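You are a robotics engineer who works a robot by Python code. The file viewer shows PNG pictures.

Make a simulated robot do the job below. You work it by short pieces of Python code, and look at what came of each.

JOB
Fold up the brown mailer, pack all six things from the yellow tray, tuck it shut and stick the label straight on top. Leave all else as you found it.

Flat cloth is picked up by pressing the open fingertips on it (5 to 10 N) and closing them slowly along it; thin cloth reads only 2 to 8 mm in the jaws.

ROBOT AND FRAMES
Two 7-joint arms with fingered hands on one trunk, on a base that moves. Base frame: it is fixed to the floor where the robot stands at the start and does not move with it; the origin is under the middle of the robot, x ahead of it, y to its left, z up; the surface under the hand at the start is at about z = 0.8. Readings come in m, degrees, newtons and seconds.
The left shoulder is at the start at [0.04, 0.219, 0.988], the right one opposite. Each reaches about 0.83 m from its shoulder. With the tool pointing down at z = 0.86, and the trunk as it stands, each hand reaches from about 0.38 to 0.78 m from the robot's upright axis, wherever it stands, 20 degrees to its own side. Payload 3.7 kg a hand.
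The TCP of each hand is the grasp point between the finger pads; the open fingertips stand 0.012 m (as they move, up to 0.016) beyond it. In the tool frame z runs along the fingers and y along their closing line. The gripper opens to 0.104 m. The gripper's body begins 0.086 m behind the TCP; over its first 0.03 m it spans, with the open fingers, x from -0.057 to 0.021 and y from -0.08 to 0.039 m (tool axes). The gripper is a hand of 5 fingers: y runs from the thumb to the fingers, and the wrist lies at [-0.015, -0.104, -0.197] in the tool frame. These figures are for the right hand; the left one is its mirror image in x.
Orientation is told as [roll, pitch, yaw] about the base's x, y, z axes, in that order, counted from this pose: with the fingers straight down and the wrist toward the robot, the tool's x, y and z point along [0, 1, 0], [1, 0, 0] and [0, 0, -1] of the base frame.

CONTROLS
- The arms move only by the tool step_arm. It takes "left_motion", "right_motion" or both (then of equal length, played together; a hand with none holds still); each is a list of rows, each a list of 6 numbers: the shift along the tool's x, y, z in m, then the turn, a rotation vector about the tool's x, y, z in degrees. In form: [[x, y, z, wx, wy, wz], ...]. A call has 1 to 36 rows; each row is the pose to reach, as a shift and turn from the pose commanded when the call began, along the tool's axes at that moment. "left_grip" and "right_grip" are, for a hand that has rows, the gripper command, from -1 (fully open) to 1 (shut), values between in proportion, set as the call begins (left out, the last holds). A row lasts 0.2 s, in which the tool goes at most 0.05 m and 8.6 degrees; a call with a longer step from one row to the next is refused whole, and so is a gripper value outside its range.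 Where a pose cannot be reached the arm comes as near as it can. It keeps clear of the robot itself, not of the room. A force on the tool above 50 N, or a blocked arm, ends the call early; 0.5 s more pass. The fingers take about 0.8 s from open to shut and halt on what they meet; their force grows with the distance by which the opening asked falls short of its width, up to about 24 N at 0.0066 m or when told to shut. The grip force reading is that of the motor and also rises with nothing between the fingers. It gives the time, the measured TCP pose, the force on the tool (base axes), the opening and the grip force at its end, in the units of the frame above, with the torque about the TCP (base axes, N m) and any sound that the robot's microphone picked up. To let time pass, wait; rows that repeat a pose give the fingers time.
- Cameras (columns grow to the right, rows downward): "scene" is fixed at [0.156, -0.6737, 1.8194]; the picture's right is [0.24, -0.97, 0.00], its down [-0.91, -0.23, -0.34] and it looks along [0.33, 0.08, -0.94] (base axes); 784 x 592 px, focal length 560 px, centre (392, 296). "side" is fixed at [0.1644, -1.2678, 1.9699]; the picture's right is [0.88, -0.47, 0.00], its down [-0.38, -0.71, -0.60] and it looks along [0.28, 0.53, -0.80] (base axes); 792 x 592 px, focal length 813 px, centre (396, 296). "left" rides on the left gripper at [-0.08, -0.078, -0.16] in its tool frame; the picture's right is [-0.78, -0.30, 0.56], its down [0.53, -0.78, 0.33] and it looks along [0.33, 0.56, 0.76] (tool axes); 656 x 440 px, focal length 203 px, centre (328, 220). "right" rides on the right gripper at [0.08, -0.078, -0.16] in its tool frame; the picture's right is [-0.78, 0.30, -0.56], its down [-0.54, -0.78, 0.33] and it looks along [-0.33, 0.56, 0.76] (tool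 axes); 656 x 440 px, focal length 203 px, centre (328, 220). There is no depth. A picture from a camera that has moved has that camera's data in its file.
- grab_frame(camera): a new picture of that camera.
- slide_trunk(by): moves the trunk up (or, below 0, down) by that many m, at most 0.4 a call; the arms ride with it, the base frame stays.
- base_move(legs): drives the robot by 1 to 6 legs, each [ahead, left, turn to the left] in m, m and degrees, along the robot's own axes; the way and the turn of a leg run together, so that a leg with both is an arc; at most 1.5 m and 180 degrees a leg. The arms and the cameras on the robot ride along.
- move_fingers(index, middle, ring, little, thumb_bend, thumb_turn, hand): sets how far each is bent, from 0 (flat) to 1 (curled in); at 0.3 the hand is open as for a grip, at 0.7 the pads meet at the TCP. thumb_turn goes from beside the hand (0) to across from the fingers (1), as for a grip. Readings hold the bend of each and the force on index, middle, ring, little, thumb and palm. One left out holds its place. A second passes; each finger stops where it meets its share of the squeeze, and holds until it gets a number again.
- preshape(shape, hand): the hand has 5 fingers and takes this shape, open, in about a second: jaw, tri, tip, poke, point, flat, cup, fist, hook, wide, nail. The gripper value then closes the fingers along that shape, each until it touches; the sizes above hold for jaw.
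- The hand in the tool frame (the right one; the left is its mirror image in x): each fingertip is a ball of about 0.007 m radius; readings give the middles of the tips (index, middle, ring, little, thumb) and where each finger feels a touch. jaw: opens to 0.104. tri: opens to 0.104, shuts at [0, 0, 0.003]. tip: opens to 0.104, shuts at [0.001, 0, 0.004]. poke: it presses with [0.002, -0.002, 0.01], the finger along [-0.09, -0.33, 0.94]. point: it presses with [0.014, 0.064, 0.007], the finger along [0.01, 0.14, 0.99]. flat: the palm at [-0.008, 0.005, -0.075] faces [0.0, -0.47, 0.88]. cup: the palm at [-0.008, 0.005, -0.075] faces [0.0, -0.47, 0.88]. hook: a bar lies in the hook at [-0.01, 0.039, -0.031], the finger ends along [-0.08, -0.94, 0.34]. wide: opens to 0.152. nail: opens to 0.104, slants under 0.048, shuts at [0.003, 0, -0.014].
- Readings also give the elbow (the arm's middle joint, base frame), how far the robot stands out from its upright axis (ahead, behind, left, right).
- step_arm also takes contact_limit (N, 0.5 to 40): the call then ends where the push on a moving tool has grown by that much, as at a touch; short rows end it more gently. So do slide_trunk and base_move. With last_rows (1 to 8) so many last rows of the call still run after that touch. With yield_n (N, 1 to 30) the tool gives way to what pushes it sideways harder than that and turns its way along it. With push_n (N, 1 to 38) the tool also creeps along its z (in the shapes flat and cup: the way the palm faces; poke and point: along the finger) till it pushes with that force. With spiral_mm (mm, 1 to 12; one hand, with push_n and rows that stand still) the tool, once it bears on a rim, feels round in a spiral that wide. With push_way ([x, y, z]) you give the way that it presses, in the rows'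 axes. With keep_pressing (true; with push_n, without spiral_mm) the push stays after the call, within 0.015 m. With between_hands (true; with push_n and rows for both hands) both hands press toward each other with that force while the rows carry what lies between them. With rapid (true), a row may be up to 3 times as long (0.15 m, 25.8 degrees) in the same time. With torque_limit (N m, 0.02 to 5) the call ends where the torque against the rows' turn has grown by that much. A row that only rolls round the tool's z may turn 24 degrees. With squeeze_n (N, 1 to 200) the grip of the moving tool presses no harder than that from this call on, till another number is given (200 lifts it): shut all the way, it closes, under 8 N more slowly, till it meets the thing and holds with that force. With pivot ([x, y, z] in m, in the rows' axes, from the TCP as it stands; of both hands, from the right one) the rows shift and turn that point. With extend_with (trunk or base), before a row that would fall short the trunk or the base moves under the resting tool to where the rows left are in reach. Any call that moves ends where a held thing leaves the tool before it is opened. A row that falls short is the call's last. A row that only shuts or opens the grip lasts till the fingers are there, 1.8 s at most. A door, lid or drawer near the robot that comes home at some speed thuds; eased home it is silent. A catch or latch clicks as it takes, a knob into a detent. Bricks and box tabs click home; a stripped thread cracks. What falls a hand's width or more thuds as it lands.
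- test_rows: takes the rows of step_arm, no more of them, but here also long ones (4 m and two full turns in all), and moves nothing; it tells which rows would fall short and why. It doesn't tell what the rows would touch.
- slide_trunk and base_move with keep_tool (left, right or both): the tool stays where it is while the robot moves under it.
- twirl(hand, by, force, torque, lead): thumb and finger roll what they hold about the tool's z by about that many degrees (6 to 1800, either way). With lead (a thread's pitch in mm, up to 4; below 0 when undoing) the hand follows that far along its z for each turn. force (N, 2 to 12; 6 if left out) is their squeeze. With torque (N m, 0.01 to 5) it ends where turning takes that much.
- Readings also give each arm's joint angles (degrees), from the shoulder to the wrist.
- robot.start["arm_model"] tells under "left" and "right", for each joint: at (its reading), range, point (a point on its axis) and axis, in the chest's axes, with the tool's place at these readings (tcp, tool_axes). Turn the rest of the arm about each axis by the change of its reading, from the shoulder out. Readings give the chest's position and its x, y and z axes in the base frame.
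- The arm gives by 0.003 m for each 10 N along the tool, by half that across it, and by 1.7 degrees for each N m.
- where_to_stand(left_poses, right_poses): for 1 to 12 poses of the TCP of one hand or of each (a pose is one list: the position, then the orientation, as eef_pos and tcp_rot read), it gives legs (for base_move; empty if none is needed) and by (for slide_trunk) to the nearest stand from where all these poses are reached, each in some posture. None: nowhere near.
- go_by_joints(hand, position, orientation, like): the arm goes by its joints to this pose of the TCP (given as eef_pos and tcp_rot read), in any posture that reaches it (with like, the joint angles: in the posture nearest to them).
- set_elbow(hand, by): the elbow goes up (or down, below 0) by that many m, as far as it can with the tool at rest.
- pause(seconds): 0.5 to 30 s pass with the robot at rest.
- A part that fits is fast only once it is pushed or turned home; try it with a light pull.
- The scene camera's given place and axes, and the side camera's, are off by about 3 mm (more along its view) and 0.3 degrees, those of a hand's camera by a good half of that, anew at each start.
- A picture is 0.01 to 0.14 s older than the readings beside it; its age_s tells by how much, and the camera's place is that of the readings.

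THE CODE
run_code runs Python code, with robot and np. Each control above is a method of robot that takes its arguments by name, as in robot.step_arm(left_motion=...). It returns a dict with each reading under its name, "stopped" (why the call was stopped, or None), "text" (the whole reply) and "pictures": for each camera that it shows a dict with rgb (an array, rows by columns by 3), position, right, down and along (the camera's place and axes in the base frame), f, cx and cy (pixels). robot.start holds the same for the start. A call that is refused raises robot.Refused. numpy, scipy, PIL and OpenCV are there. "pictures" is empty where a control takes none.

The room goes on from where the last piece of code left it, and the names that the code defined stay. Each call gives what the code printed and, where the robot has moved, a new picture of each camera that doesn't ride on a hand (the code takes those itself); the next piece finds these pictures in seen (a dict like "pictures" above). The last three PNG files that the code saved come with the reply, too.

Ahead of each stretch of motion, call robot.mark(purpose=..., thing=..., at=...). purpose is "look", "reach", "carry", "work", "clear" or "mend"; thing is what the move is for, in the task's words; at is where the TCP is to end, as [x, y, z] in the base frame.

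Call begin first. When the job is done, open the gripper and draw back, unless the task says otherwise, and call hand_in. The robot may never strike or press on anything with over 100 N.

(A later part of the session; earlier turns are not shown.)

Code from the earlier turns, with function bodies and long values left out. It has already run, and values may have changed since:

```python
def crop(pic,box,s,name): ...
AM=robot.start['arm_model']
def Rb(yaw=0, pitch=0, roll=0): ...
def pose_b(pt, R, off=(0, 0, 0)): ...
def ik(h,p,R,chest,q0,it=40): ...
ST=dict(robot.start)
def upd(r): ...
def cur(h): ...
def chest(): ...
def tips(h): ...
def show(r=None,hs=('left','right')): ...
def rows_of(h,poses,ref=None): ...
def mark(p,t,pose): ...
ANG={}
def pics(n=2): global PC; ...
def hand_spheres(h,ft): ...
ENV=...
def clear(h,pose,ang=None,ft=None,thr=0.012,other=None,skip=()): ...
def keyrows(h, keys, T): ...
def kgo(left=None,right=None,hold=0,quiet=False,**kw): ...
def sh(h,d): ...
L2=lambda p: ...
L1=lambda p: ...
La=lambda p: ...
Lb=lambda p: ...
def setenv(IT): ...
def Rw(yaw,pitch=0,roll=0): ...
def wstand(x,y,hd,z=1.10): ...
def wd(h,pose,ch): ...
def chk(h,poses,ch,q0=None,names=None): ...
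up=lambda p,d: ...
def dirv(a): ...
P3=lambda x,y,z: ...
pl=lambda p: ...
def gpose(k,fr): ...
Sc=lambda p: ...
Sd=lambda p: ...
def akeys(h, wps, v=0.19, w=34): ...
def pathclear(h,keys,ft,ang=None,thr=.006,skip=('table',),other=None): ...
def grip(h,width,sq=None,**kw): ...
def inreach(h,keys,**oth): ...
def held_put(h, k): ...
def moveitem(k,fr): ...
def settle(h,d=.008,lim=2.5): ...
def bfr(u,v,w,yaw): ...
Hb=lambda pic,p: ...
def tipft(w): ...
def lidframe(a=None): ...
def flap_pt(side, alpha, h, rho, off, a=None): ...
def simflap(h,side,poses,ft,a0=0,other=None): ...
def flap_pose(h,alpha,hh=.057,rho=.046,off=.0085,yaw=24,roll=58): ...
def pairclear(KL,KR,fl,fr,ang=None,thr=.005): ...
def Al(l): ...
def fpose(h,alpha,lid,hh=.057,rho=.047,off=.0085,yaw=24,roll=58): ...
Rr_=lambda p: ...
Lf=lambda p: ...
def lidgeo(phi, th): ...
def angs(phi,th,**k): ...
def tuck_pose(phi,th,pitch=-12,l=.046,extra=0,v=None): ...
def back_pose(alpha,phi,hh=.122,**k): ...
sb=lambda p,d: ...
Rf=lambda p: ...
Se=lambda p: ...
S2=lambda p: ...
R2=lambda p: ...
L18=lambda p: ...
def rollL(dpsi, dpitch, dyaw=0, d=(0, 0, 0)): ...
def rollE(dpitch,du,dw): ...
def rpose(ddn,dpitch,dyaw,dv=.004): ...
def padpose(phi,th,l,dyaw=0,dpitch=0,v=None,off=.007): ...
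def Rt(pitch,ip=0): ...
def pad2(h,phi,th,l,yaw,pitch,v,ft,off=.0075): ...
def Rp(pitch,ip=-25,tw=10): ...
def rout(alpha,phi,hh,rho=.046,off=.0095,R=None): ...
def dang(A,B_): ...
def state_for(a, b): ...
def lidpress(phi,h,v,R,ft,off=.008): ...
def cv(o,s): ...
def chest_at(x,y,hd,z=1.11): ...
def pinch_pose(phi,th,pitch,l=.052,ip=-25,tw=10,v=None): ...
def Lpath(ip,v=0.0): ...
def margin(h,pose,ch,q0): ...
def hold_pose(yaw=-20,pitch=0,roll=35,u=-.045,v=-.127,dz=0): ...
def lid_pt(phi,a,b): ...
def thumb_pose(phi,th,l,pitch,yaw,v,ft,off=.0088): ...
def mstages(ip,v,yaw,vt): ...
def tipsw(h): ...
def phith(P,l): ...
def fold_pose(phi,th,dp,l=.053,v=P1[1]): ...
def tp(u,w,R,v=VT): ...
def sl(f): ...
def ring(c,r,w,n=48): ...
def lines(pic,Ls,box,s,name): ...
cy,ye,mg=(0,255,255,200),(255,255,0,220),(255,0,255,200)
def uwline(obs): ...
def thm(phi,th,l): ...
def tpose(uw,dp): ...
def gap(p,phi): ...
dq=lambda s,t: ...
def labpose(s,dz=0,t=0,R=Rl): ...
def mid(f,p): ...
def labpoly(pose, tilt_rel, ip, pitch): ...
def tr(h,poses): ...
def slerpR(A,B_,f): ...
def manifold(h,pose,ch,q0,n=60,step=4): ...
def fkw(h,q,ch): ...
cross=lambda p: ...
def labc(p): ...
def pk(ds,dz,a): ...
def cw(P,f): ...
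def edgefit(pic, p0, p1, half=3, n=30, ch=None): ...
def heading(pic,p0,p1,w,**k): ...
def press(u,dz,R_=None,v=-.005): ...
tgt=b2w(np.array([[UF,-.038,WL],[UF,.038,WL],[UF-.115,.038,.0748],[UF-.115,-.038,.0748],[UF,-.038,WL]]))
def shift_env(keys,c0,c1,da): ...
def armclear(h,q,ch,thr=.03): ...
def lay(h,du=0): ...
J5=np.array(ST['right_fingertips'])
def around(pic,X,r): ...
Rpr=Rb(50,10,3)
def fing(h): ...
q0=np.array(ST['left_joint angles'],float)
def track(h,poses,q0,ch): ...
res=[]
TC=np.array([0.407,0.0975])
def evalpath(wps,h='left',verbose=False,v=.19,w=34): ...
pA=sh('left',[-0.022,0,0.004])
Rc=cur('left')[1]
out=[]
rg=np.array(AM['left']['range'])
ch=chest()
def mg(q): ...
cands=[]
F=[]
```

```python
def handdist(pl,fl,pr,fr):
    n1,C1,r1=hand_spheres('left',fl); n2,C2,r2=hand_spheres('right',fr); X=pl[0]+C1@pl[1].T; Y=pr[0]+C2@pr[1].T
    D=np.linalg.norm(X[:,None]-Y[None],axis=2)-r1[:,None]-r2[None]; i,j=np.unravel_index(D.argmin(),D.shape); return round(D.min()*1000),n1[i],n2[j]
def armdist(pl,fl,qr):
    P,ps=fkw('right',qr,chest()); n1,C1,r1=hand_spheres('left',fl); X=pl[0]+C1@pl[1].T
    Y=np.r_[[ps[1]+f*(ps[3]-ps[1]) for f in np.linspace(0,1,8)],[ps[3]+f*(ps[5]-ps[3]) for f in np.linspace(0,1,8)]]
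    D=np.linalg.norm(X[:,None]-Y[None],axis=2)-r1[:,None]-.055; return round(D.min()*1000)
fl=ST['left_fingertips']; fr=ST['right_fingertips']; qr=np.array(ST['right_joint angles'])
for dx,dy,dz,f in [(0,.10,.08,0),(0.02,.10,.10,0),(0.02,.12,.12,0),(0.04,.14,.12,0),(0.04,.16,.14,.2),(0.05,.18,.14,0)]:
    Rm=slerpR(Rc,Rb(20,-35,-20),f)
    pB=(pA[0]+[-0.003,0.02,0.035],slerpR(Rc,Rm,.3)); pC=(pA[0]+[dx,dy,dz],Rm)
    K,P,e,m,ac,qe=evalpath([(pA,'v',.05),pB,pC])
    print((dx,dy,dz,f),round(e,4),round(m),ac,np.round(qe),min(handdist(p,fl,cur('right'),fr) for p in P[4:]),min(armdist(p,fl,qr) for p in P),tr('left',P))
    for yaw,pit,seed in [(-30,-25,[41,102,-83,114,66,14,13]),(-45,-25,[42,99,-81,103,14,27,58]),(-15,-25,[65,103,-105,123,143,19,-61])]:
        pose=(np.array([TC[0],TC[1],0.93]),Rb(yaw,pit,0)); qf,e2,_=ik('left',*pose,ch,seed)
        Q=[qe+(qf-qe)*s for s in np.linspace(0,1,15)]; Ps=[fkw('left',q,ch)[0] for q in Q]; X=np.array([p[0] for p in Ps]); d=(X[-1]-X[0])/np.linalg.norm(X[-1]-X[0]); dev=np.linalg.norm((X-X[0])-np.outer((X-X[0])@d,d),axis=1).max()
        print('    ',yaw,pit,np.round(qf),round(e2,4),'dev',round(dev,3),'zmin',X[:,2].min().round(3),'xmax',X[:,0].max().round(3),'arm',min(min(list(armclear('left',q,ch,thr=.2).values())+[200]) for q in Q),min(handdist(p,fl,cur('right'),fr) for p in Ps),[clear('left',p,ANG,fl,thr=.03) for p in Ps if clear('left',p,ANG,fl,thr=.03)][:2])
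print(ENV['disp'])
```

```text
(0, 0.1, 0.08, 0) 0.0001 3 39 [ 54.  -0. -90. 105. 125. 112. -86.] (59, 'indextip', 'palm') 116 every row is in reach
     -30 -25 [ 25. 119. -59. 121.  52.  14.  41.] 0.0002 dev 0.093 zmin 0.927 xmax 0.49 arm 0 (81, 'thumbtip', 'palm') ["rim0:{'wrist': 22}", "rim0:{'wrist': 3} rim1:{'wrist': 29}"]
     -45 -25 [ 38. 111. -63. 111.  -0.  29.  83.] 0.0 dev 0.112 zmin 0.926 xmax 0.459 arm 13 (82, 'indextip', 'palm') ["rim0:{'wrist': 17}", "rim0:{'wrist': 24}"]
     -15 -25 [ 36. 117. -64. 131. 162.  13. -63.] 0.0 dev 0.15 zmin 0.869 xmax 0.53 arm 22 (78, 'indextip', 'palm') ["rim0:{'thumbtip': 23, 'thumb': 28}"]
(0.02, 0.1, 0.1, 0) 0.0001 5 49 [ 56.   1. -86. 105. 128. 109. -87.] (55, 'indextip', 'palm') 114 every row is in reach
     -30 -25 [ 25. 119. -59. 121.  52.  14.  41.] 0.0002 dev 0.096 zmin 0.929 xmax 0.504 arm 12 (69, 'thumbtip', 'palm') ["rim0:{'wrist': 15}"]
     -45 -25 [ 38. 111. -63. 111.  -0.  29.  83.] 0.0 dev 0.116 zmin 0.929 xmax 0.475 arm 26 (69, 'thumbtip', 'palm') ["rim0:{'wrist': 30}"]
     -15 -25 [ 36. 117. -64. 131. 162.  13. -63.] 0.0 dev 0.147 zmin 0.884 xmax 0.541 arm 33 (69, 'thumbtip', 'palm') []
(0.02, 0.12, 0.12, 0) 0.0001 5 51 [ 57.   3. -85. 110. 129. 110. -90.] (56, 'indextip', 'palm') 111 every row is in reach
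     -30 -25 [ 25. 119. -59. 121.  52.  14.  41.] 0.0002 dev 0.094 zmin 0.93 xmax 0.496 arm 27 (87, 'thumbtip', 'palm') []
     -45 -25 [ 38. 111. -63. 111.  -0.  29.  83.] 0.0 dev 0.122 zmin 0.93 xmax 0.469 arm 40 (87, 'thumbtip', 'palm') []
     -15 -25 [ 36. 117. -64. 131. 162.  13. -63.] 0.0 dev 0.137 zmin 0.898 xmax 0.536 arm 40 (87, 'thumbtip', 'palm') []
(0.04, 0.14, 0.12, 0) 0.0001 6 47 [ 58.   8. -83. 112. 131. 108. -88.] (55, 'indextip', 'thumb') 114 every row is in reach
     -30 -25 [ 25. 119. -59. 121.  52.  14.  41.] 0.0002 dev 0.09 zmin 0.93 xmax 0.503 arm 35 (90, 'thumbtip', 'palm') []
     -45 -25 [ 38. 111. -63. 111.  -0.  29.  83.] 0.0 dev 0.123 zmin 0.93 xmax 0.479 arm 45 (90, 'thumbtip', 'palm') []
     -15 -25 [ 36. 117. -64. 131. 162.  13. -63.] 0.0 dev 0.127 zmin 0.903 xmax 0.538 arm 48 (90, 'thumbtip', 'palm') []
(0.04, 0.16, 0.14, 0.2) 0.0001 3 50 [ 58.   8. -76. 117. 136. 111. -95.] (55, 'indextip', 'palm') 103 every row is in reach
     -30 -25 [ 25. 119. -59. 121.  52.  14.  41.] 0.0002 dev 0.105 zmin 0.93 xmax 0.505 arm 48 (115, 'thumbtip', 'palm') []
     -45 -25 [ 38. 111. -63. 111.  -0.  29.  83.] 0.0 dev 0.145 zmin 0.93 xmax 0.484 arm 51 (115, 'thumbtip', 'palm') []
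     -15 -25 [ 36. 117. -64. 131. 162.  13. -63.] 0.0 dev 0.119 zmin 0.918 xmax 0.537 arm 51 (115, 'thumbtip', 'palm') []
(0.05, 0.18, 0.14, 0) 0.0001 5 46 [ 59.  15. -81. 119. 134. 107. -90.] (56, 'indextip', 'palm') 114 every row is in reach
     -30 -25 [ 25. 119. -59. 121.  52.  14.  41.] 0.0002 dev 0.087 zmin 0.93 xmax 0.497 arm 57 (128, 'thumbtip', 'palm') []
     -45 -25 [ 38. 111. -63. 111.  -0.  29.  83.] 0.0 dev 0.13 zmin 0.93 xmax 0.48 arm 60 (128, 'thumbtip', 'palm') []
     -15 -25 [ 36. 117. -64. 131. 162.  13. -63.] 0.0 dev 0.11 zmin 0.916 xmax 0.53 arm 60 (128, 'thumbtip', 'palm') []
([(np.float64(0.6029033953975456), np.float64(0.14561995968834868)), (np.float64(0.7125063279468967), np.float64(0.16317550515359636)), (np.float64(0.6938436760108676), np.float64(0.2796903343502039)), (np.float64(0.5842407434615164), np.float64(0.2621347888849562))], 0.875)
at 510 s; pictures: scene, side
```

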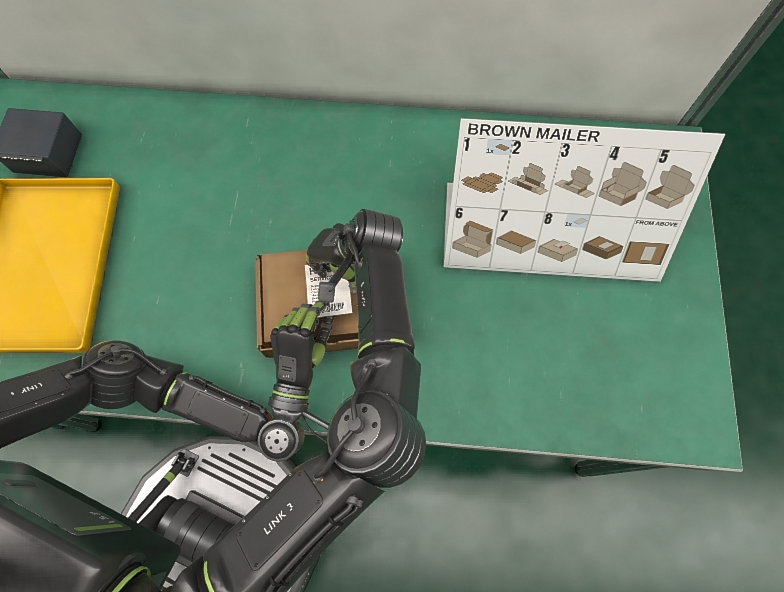

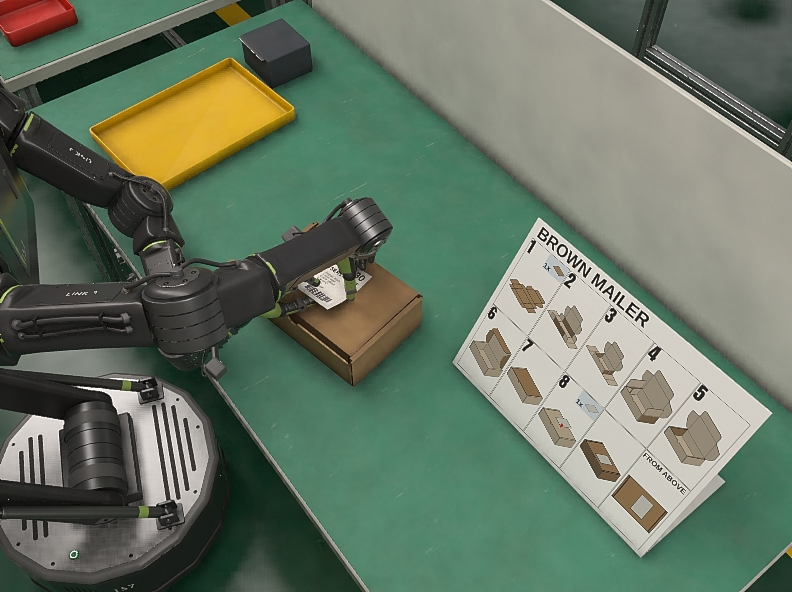

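```python
pB=(pA[0]+[-0.003,0.012,0.04],Rc); pB2=(pA[0]+[0.015,0.065,0.115],Rc); pC=(pA[0]+[0.05,0.16,0.17],Rc)
K,P,e,m,ac,qe=evalpath([(pA,'v',.045),(pB,'v',.1),pB2,pC])
t=tr('left',P); print(e,m,ac,np.round(qe),t,min(handdist(p,fl,cur('right'),fr) for p in P[4:]),min(armdist(p,fl,qr) for p in P))
if t.startswith('every') and ac>35:
    mark('clear','label',pC)
    r=kgo(left=K); show(None,('right',)); print(ST['left_elbow'])
    pics(2)
    lines(PC['right'],[(tgt,cy)],(150,100,450,350),4,'c.png'); crop(PC['side'],(250,230,430,390),5,'b.png')
```

```text
0.0001622112050305374 5.957986504638978 55 [ 61.  10. -77. 117. 135. 107. -94.] every row is in reach (47, 'indextip', 'thumb') 89
stopped: None | t 513.6 | []
   ["left joints allow a turn about the tool's z of: [60.0, -50.0]"]
left tcp_b [0.0394 0.1347 0.2766] rpy_b [-44.1 -61.1  17.8] F_b [ 0.4  0.2 -0.2] w 0.0166 ff [0.0, 0.1, 0.1, 0.0, 0.1, 0.0] q [  53.    8.  -70.  117.  128.   99. -101.]
right tcp_b [ 0.0202 -0.0194  0.0927] rpy_b [ 2.6  9.6 50.4] F_b [-0.8 -0.2  8.5] w 0.0494 ff [0.1, 8.2, 0.0, 0.0, 0.0, 0.0] q [ 104.   26. -121.   62.  -41.   61.  120.]
[0.286, -0.0619, 0.9309]
at 514 s; pictures: scene, side, c.png, b.png
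```

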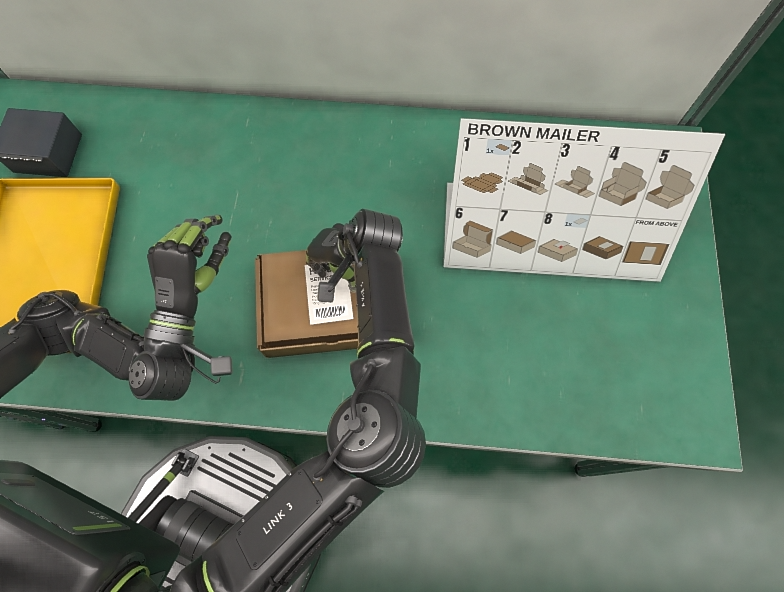

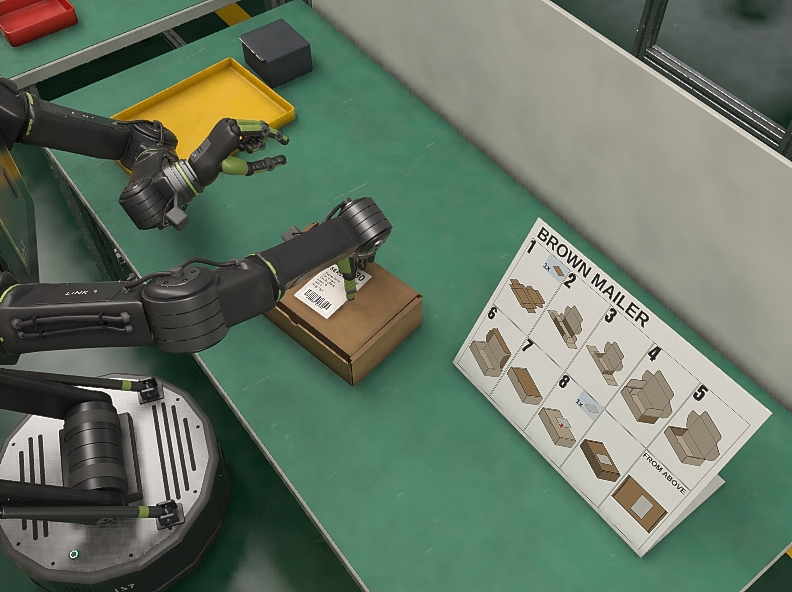

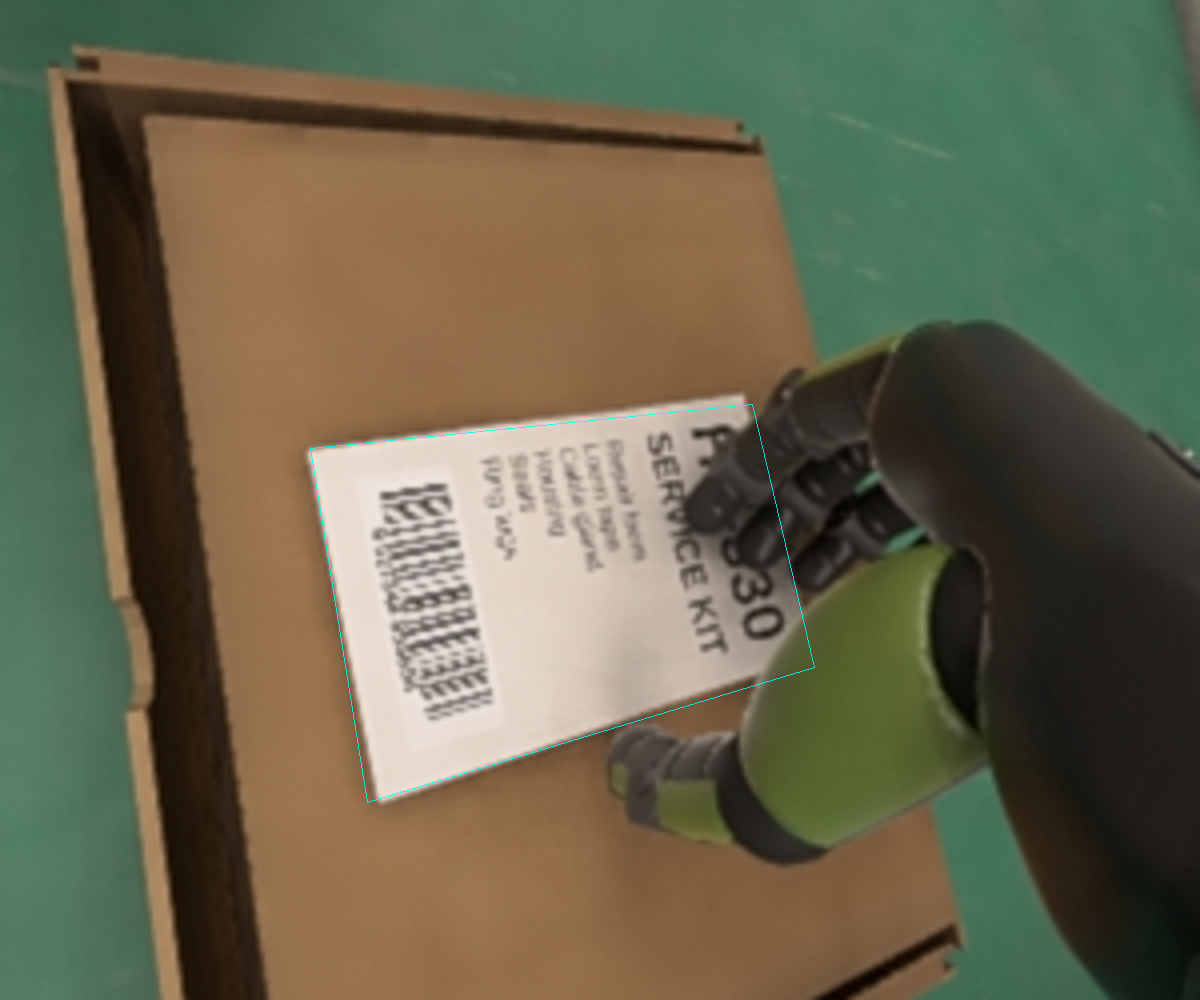

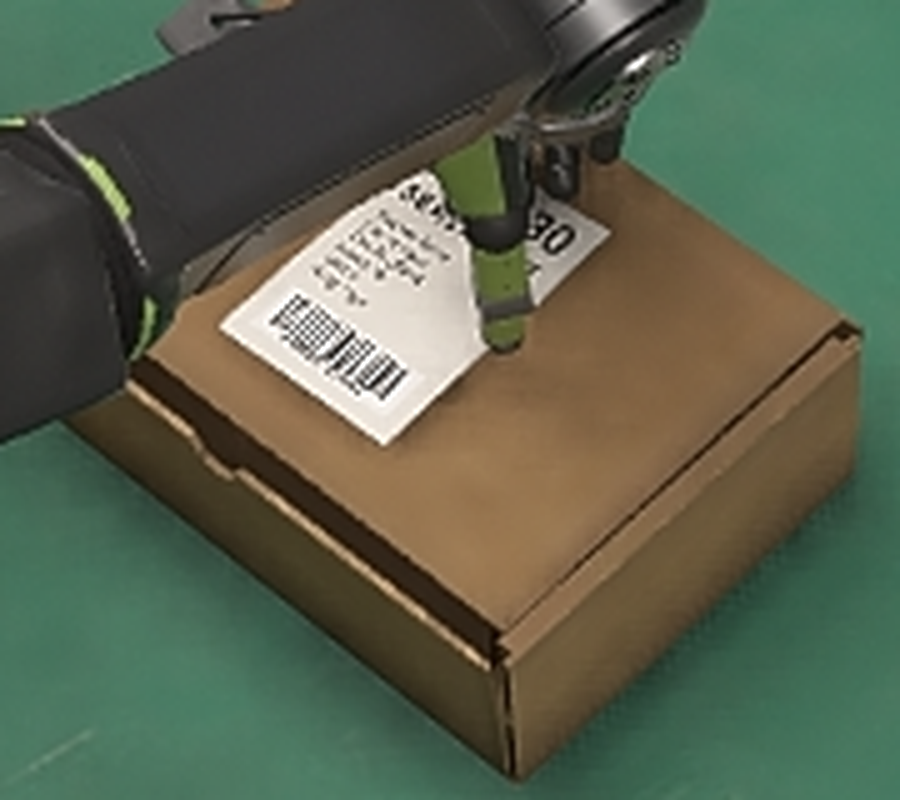

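```python
def lidw(u): return 0.0752-0.0020*(0.047-u)/0.09
def tipp(u,dz,v=-0.003): return pose_b([u,v,lidw(u)+0.0075+dz],Rpr,J5[1])
US=[0.028,0.008,-0.012,-0.030,-0.043]
print(tr('right',[tipp(u,0) for u in US]))
mark('work','label',tipp(US[0],0))
c=cur('right'); a=(c[0]+[0,0,0.012],c[1]); b=tipp(US[0],0.007)
r=upd(robot.step_arm(right_motion=rows_of('right',[a,b,b]))); show(r,('right',)); print(np.round(tips('right'),4).tolist())
CMD=cur('right')
d=tipp(US[0],-0.0045)
r=upd(robot.step_arm(right_motion=rows_of('right',[tipp(US[0],0.001),d,d,d],CMD))); CMD=d; show(r,('right',)); fing('right')
pics(2); lines(PC['right'],[(tgt,cy)],(150,100,450,350),4,'c.png'); crop(PC['side'],(250,230,430,390),5,'b.png')
```

```text
every row is in reach
stopped: None | t 514.7 | []
   ["right joints allow a turn about the tool's z of: [30.0, -50.0]"]
right tcp_b [ 0.0014 -0.02    0.0943] rpy_b [ 3.4 10.3 50.6] F_b [0.  0.4 0.3] w 0.0503 ff [0.0, 0.0, 0.1, 0.1, 0.1, 0.1] q [ 106.   29. -122.   68.  -42.   60.  122.]
[[0.0159, 0.0077, 0.0851], [0.0285, -0.004, 0.083], [0.044, -0.0127, 0.0868], [0.0579, -0.0193, 0.0969], [-0.0192, -0.0449, 0.0969]]
stopped: None | t 515.7 | [('left_mean force', [-0.01, -0.21, 0.2]), ('right_mean force', [0.1, 0.45, 3.24])]
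   ["right joints allow a turn about the tool's z of: [30.0, -50.0]"]
right tcp_b [-0.0027 -0.0192  0.0904] rpy_b [ 2.9  9.6 50.5] F_b [ 1.2 -0.1  2.1] w 0.0501 ff [0.2, 3.1, 0.0, 0.1, 0.1, 0.1] q [ 106.   30. -122.   69.  -42.   59.  122.]
right bend [0.51, 0.52, 0.51, 0.51, 0.52, 1.0] touch [None, [0.0265, -0.007, 0.0737], None, None, None] 
  tips [[0.0119, 0.0085, 0.0815], [0.0248, -0.0022, 0.0823], [0.0399, -0.0118, 0.0835], [0.0537, -0.0185, 0.0938], [-0.0234, -0.0441, 0.0926]]
at 516 s; pictures: scene, side, c.png, b.png
```

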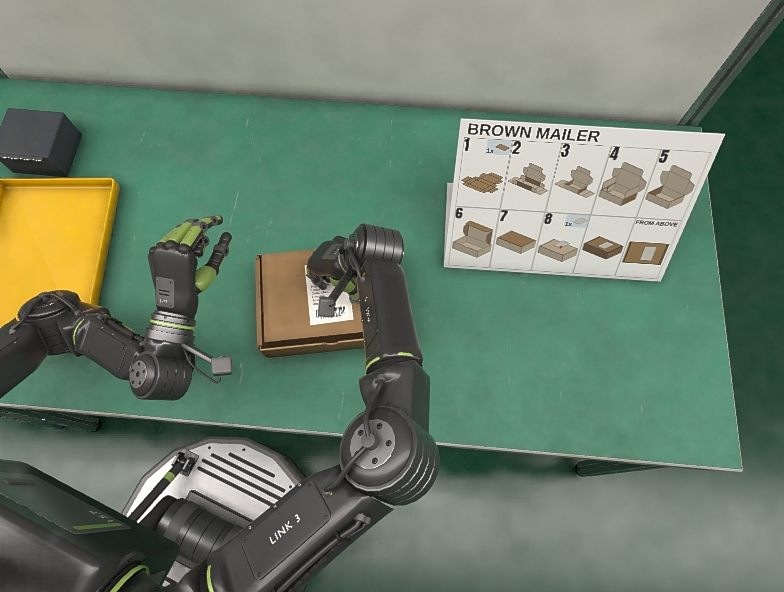

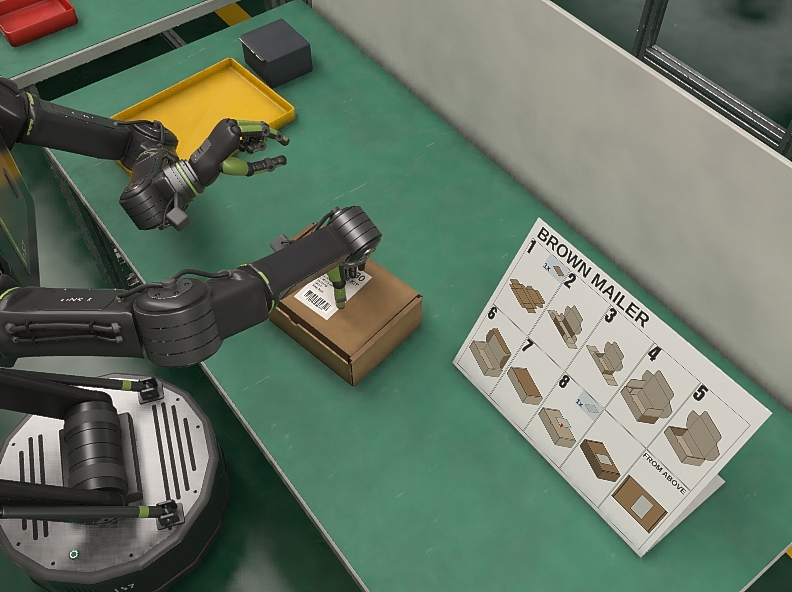

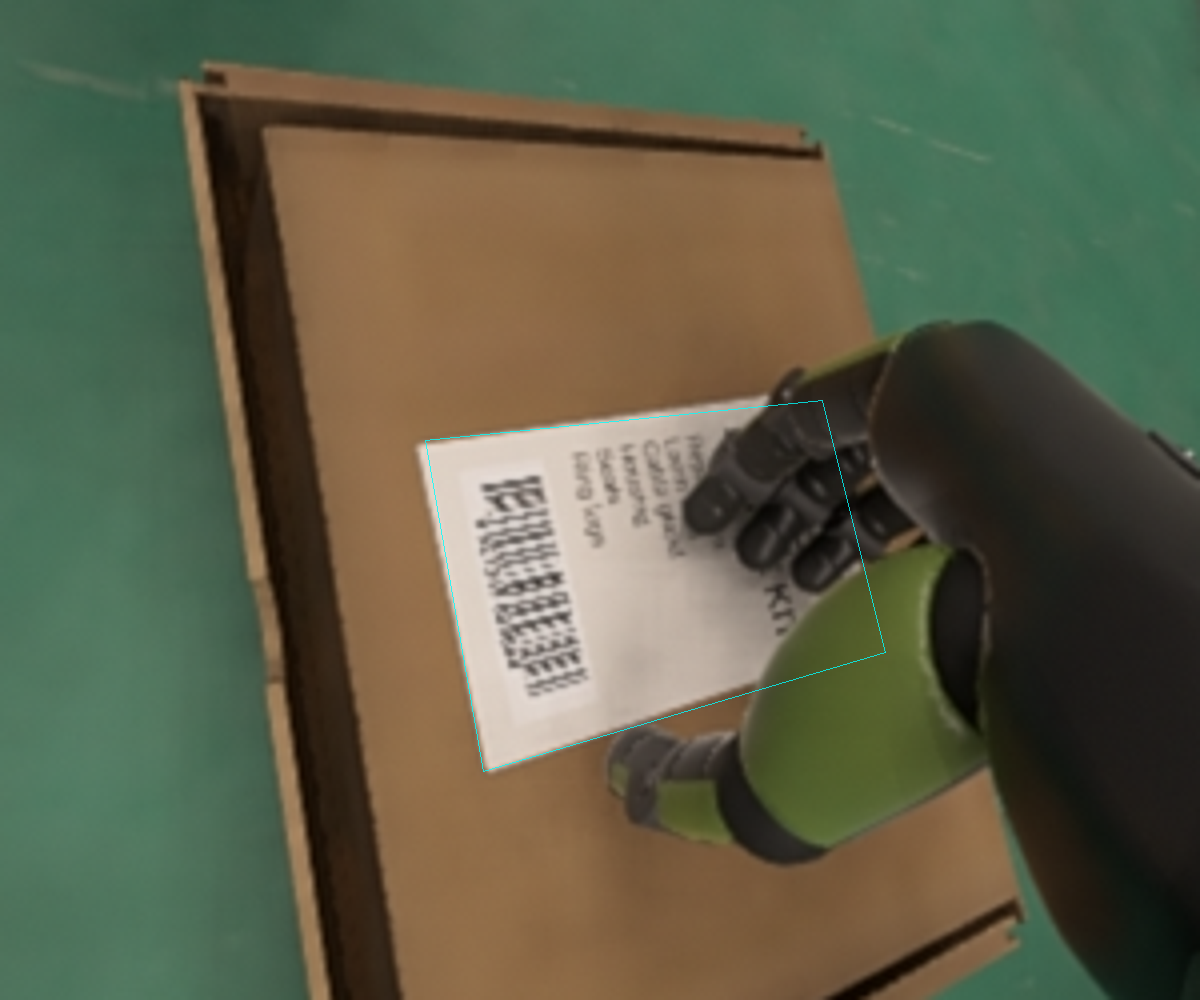

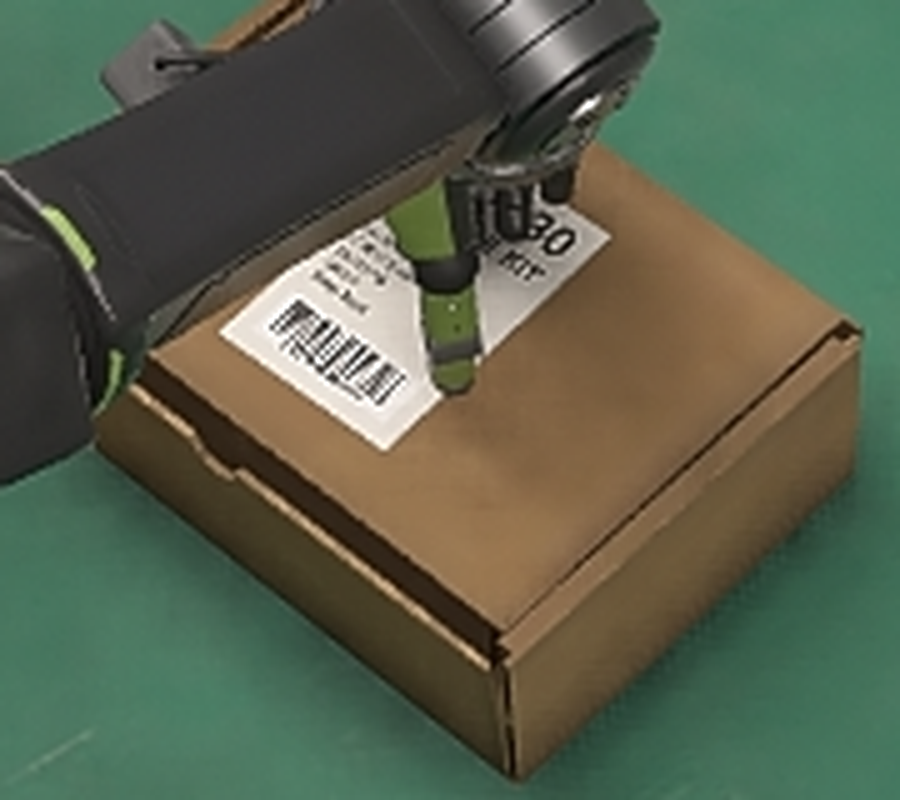

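```python
D=-0.0090
d=tipp(US[0],D); r=upd(robot.step_arm(right_motion=rows_of('right',[d,d,d],CMD))); CMD=d
print(US[0],ST['right_finger forces'],r.get('right_mean force'),np.round(tips('right')[:2],4).tolist())
for u0,u in zip([0.028,0.010,-0.010,-0.028],[0.010,-0.010,-0.028,-0.040]):
    Fz=sum(ST['right_finger forces'][:3])
    if not 3<Fz<14: break
    D+=float(np.clip((Fz-7.5)*0.0007,-0.002,0.002))
    if u<-0.03: break
    d=tipp(u,D); mark('work','label',tipp(u,0))
    r=upd(robot.step_arm(right_motion=rows_of('right',[tipp(u0,0.007),tipp(u,0.007),tipp(u,-0.002),d,d,d],CMD))); CMD=d
    print(u,round(D,4),ST['right_finger forces'],r.get('right_mean force'),np.round(tips('right')[:2],4).tolist(),r['stopped'],[r[k] for k in r if 'sound' in k])
pics(2); lines(PC['right'],[(tgt,cy)],(150,100,450,350),4,'c.png'); crop(PC['side'],(250,230,430,390),5,'b.png')
```

```text
0.028 [0.2, 8.8, 0.0, 0.0, 0.1, 0.1] [1.33, 0.3, 8.16] [[0.0124, 0.0071, 0.0821], [0.0252, -0.0053, 0.0833]]
0.01 -0.0079 [4.6, 5.0, 0.0, 0.0, 0.0, 0.0] [-1.27, 0.56, 7.84] [[-0.0061, 0.009, 0.0806], [0.0071, -0.003, 0.0813]] None []
-0.01 -0.0065 [0.0, 6.0, 0.0, 0.0, 0.0, 0.0] [0.23, 1.31, 6.02] [[-0.0243, 0.0078, 0.0808], [-0.0135, -0.0033, 0.081]] None []
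-0.028 -0.0075 [0.3, 5.1, 0.0, 0.0, 0.0, 0.1] [-0.8, 0.85, 5.22] [[-0.0444, 0.0086, 0.0799], [-0.0328, -0.0038, 0.0796]] None []
at 522 s; pictures: scene, side, c.png, b.png
```

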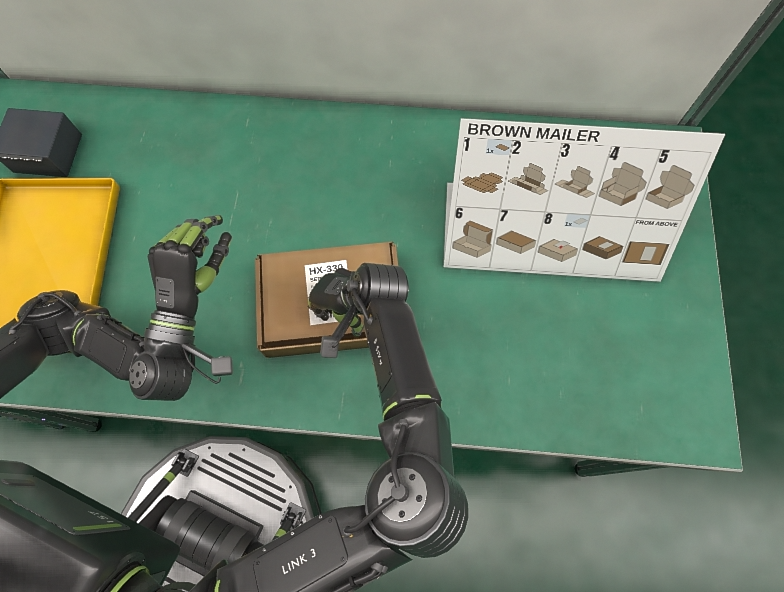

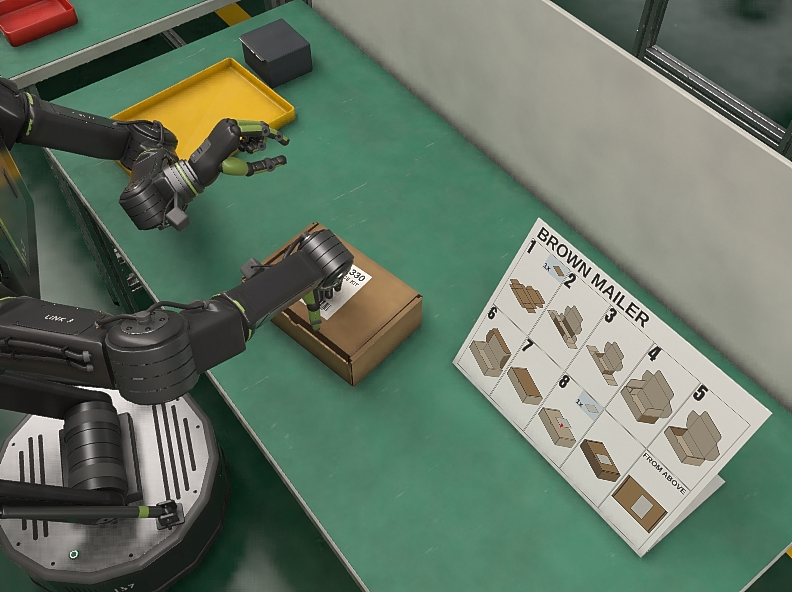

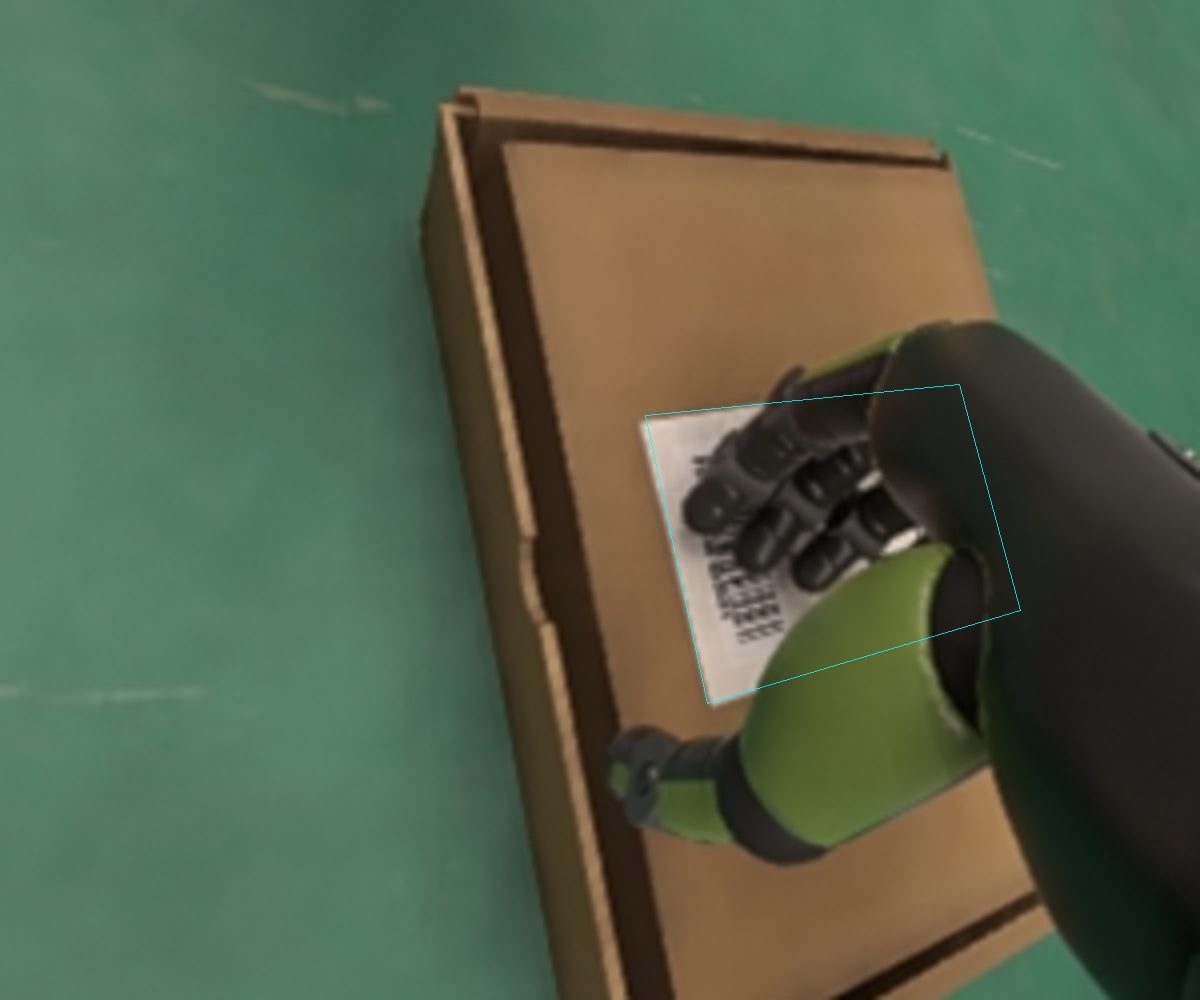

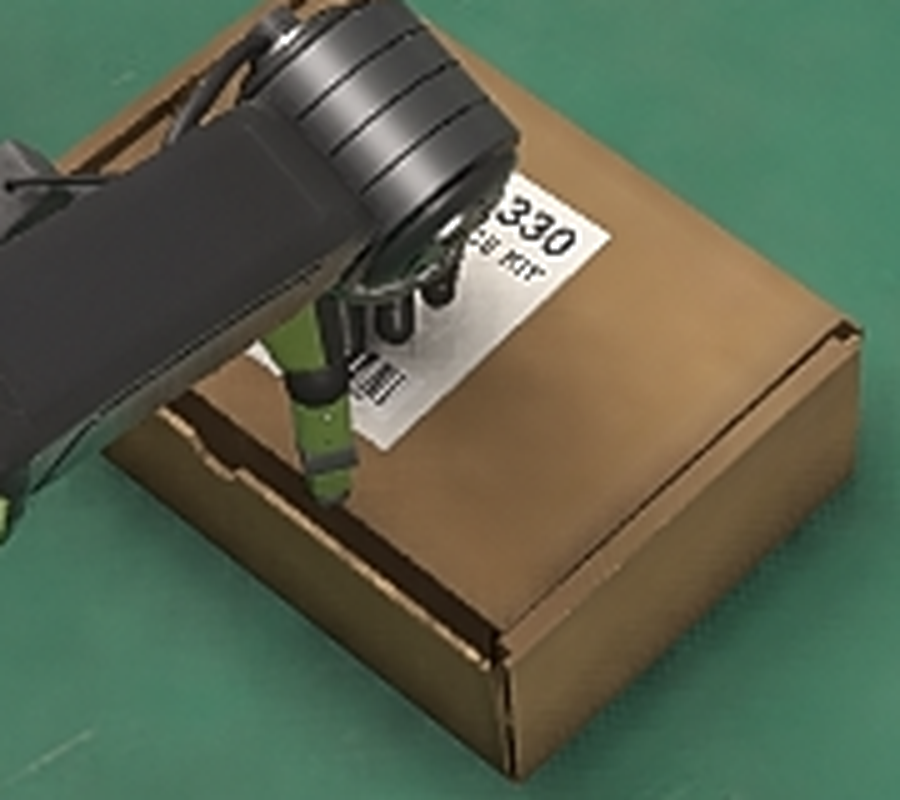

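```python
u0,u=-0.028,-0.039; D=-0.0098
d=tipp(u,D); mark('work','label',tipp(u,0))
r=upd(robot.step_arm(right_motion=rows_of('right',[tipp(u0,0.006),tipp(u,0.006),tipp(u,-0.003),d,d,d],CMD))); CMD=d
print(u,round(D,4),ST['right_finger forces'],r.get('right_mean force'),np.round(tips('right')[:2],4).tolist(),r['stopped'])
e1=tipp(u,0.012); e2=(e1[0]+[0.0,-0.005,0.03],e1[1]); e3=(e1[0]+[0.0,-0.03,0.06],e1[1]); e4=(e1[0]+[0.0,-0.06,0.075],e1[1])
if sum(ST['right_finger forces'][:3])>5:
    mark('clear','label',e4)
    r=upd(robot.step_arm(right_motion=rows_of('right',[e1,e2,e3,e4],CMD))); show(r,('right',))
pics(4); lines(PC['right'],[],(150,60,450,350),4,'c.png'); crop(PC['side'],(250,210,430,390),5,'b.png'); crop(PC['scene'],(240,225,420,370),6,'a.png')
```

```text
-0.039 -0.0098 [5.5, 6.1, 0.0, 0.0, 0.0, 0.0] [-2.07, 0.92, 9.93] [[-0.0566, 0.0077, 0.0802], [-0.0427, -0.0042, 0.08]] None
stopped: None | t 524.6 | []
   ["right joints allow a turn about the tool's z of: [40.0, -70.0]"]
right tcp_b [-0.0917 -0.0746  0.18  ] rpy_b [ 3.1  9.9 50.6] F_b [-0.3  0.3 -0.4] w 0.0498 ff [0.0, 0.1, 0.0, 0.0, 0.1, 0.1] q [ 120.   45. -124.   80.  -42.   70.  121.]
at 525 s; pictures: scene, side, c.png, b.png, a.png
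```

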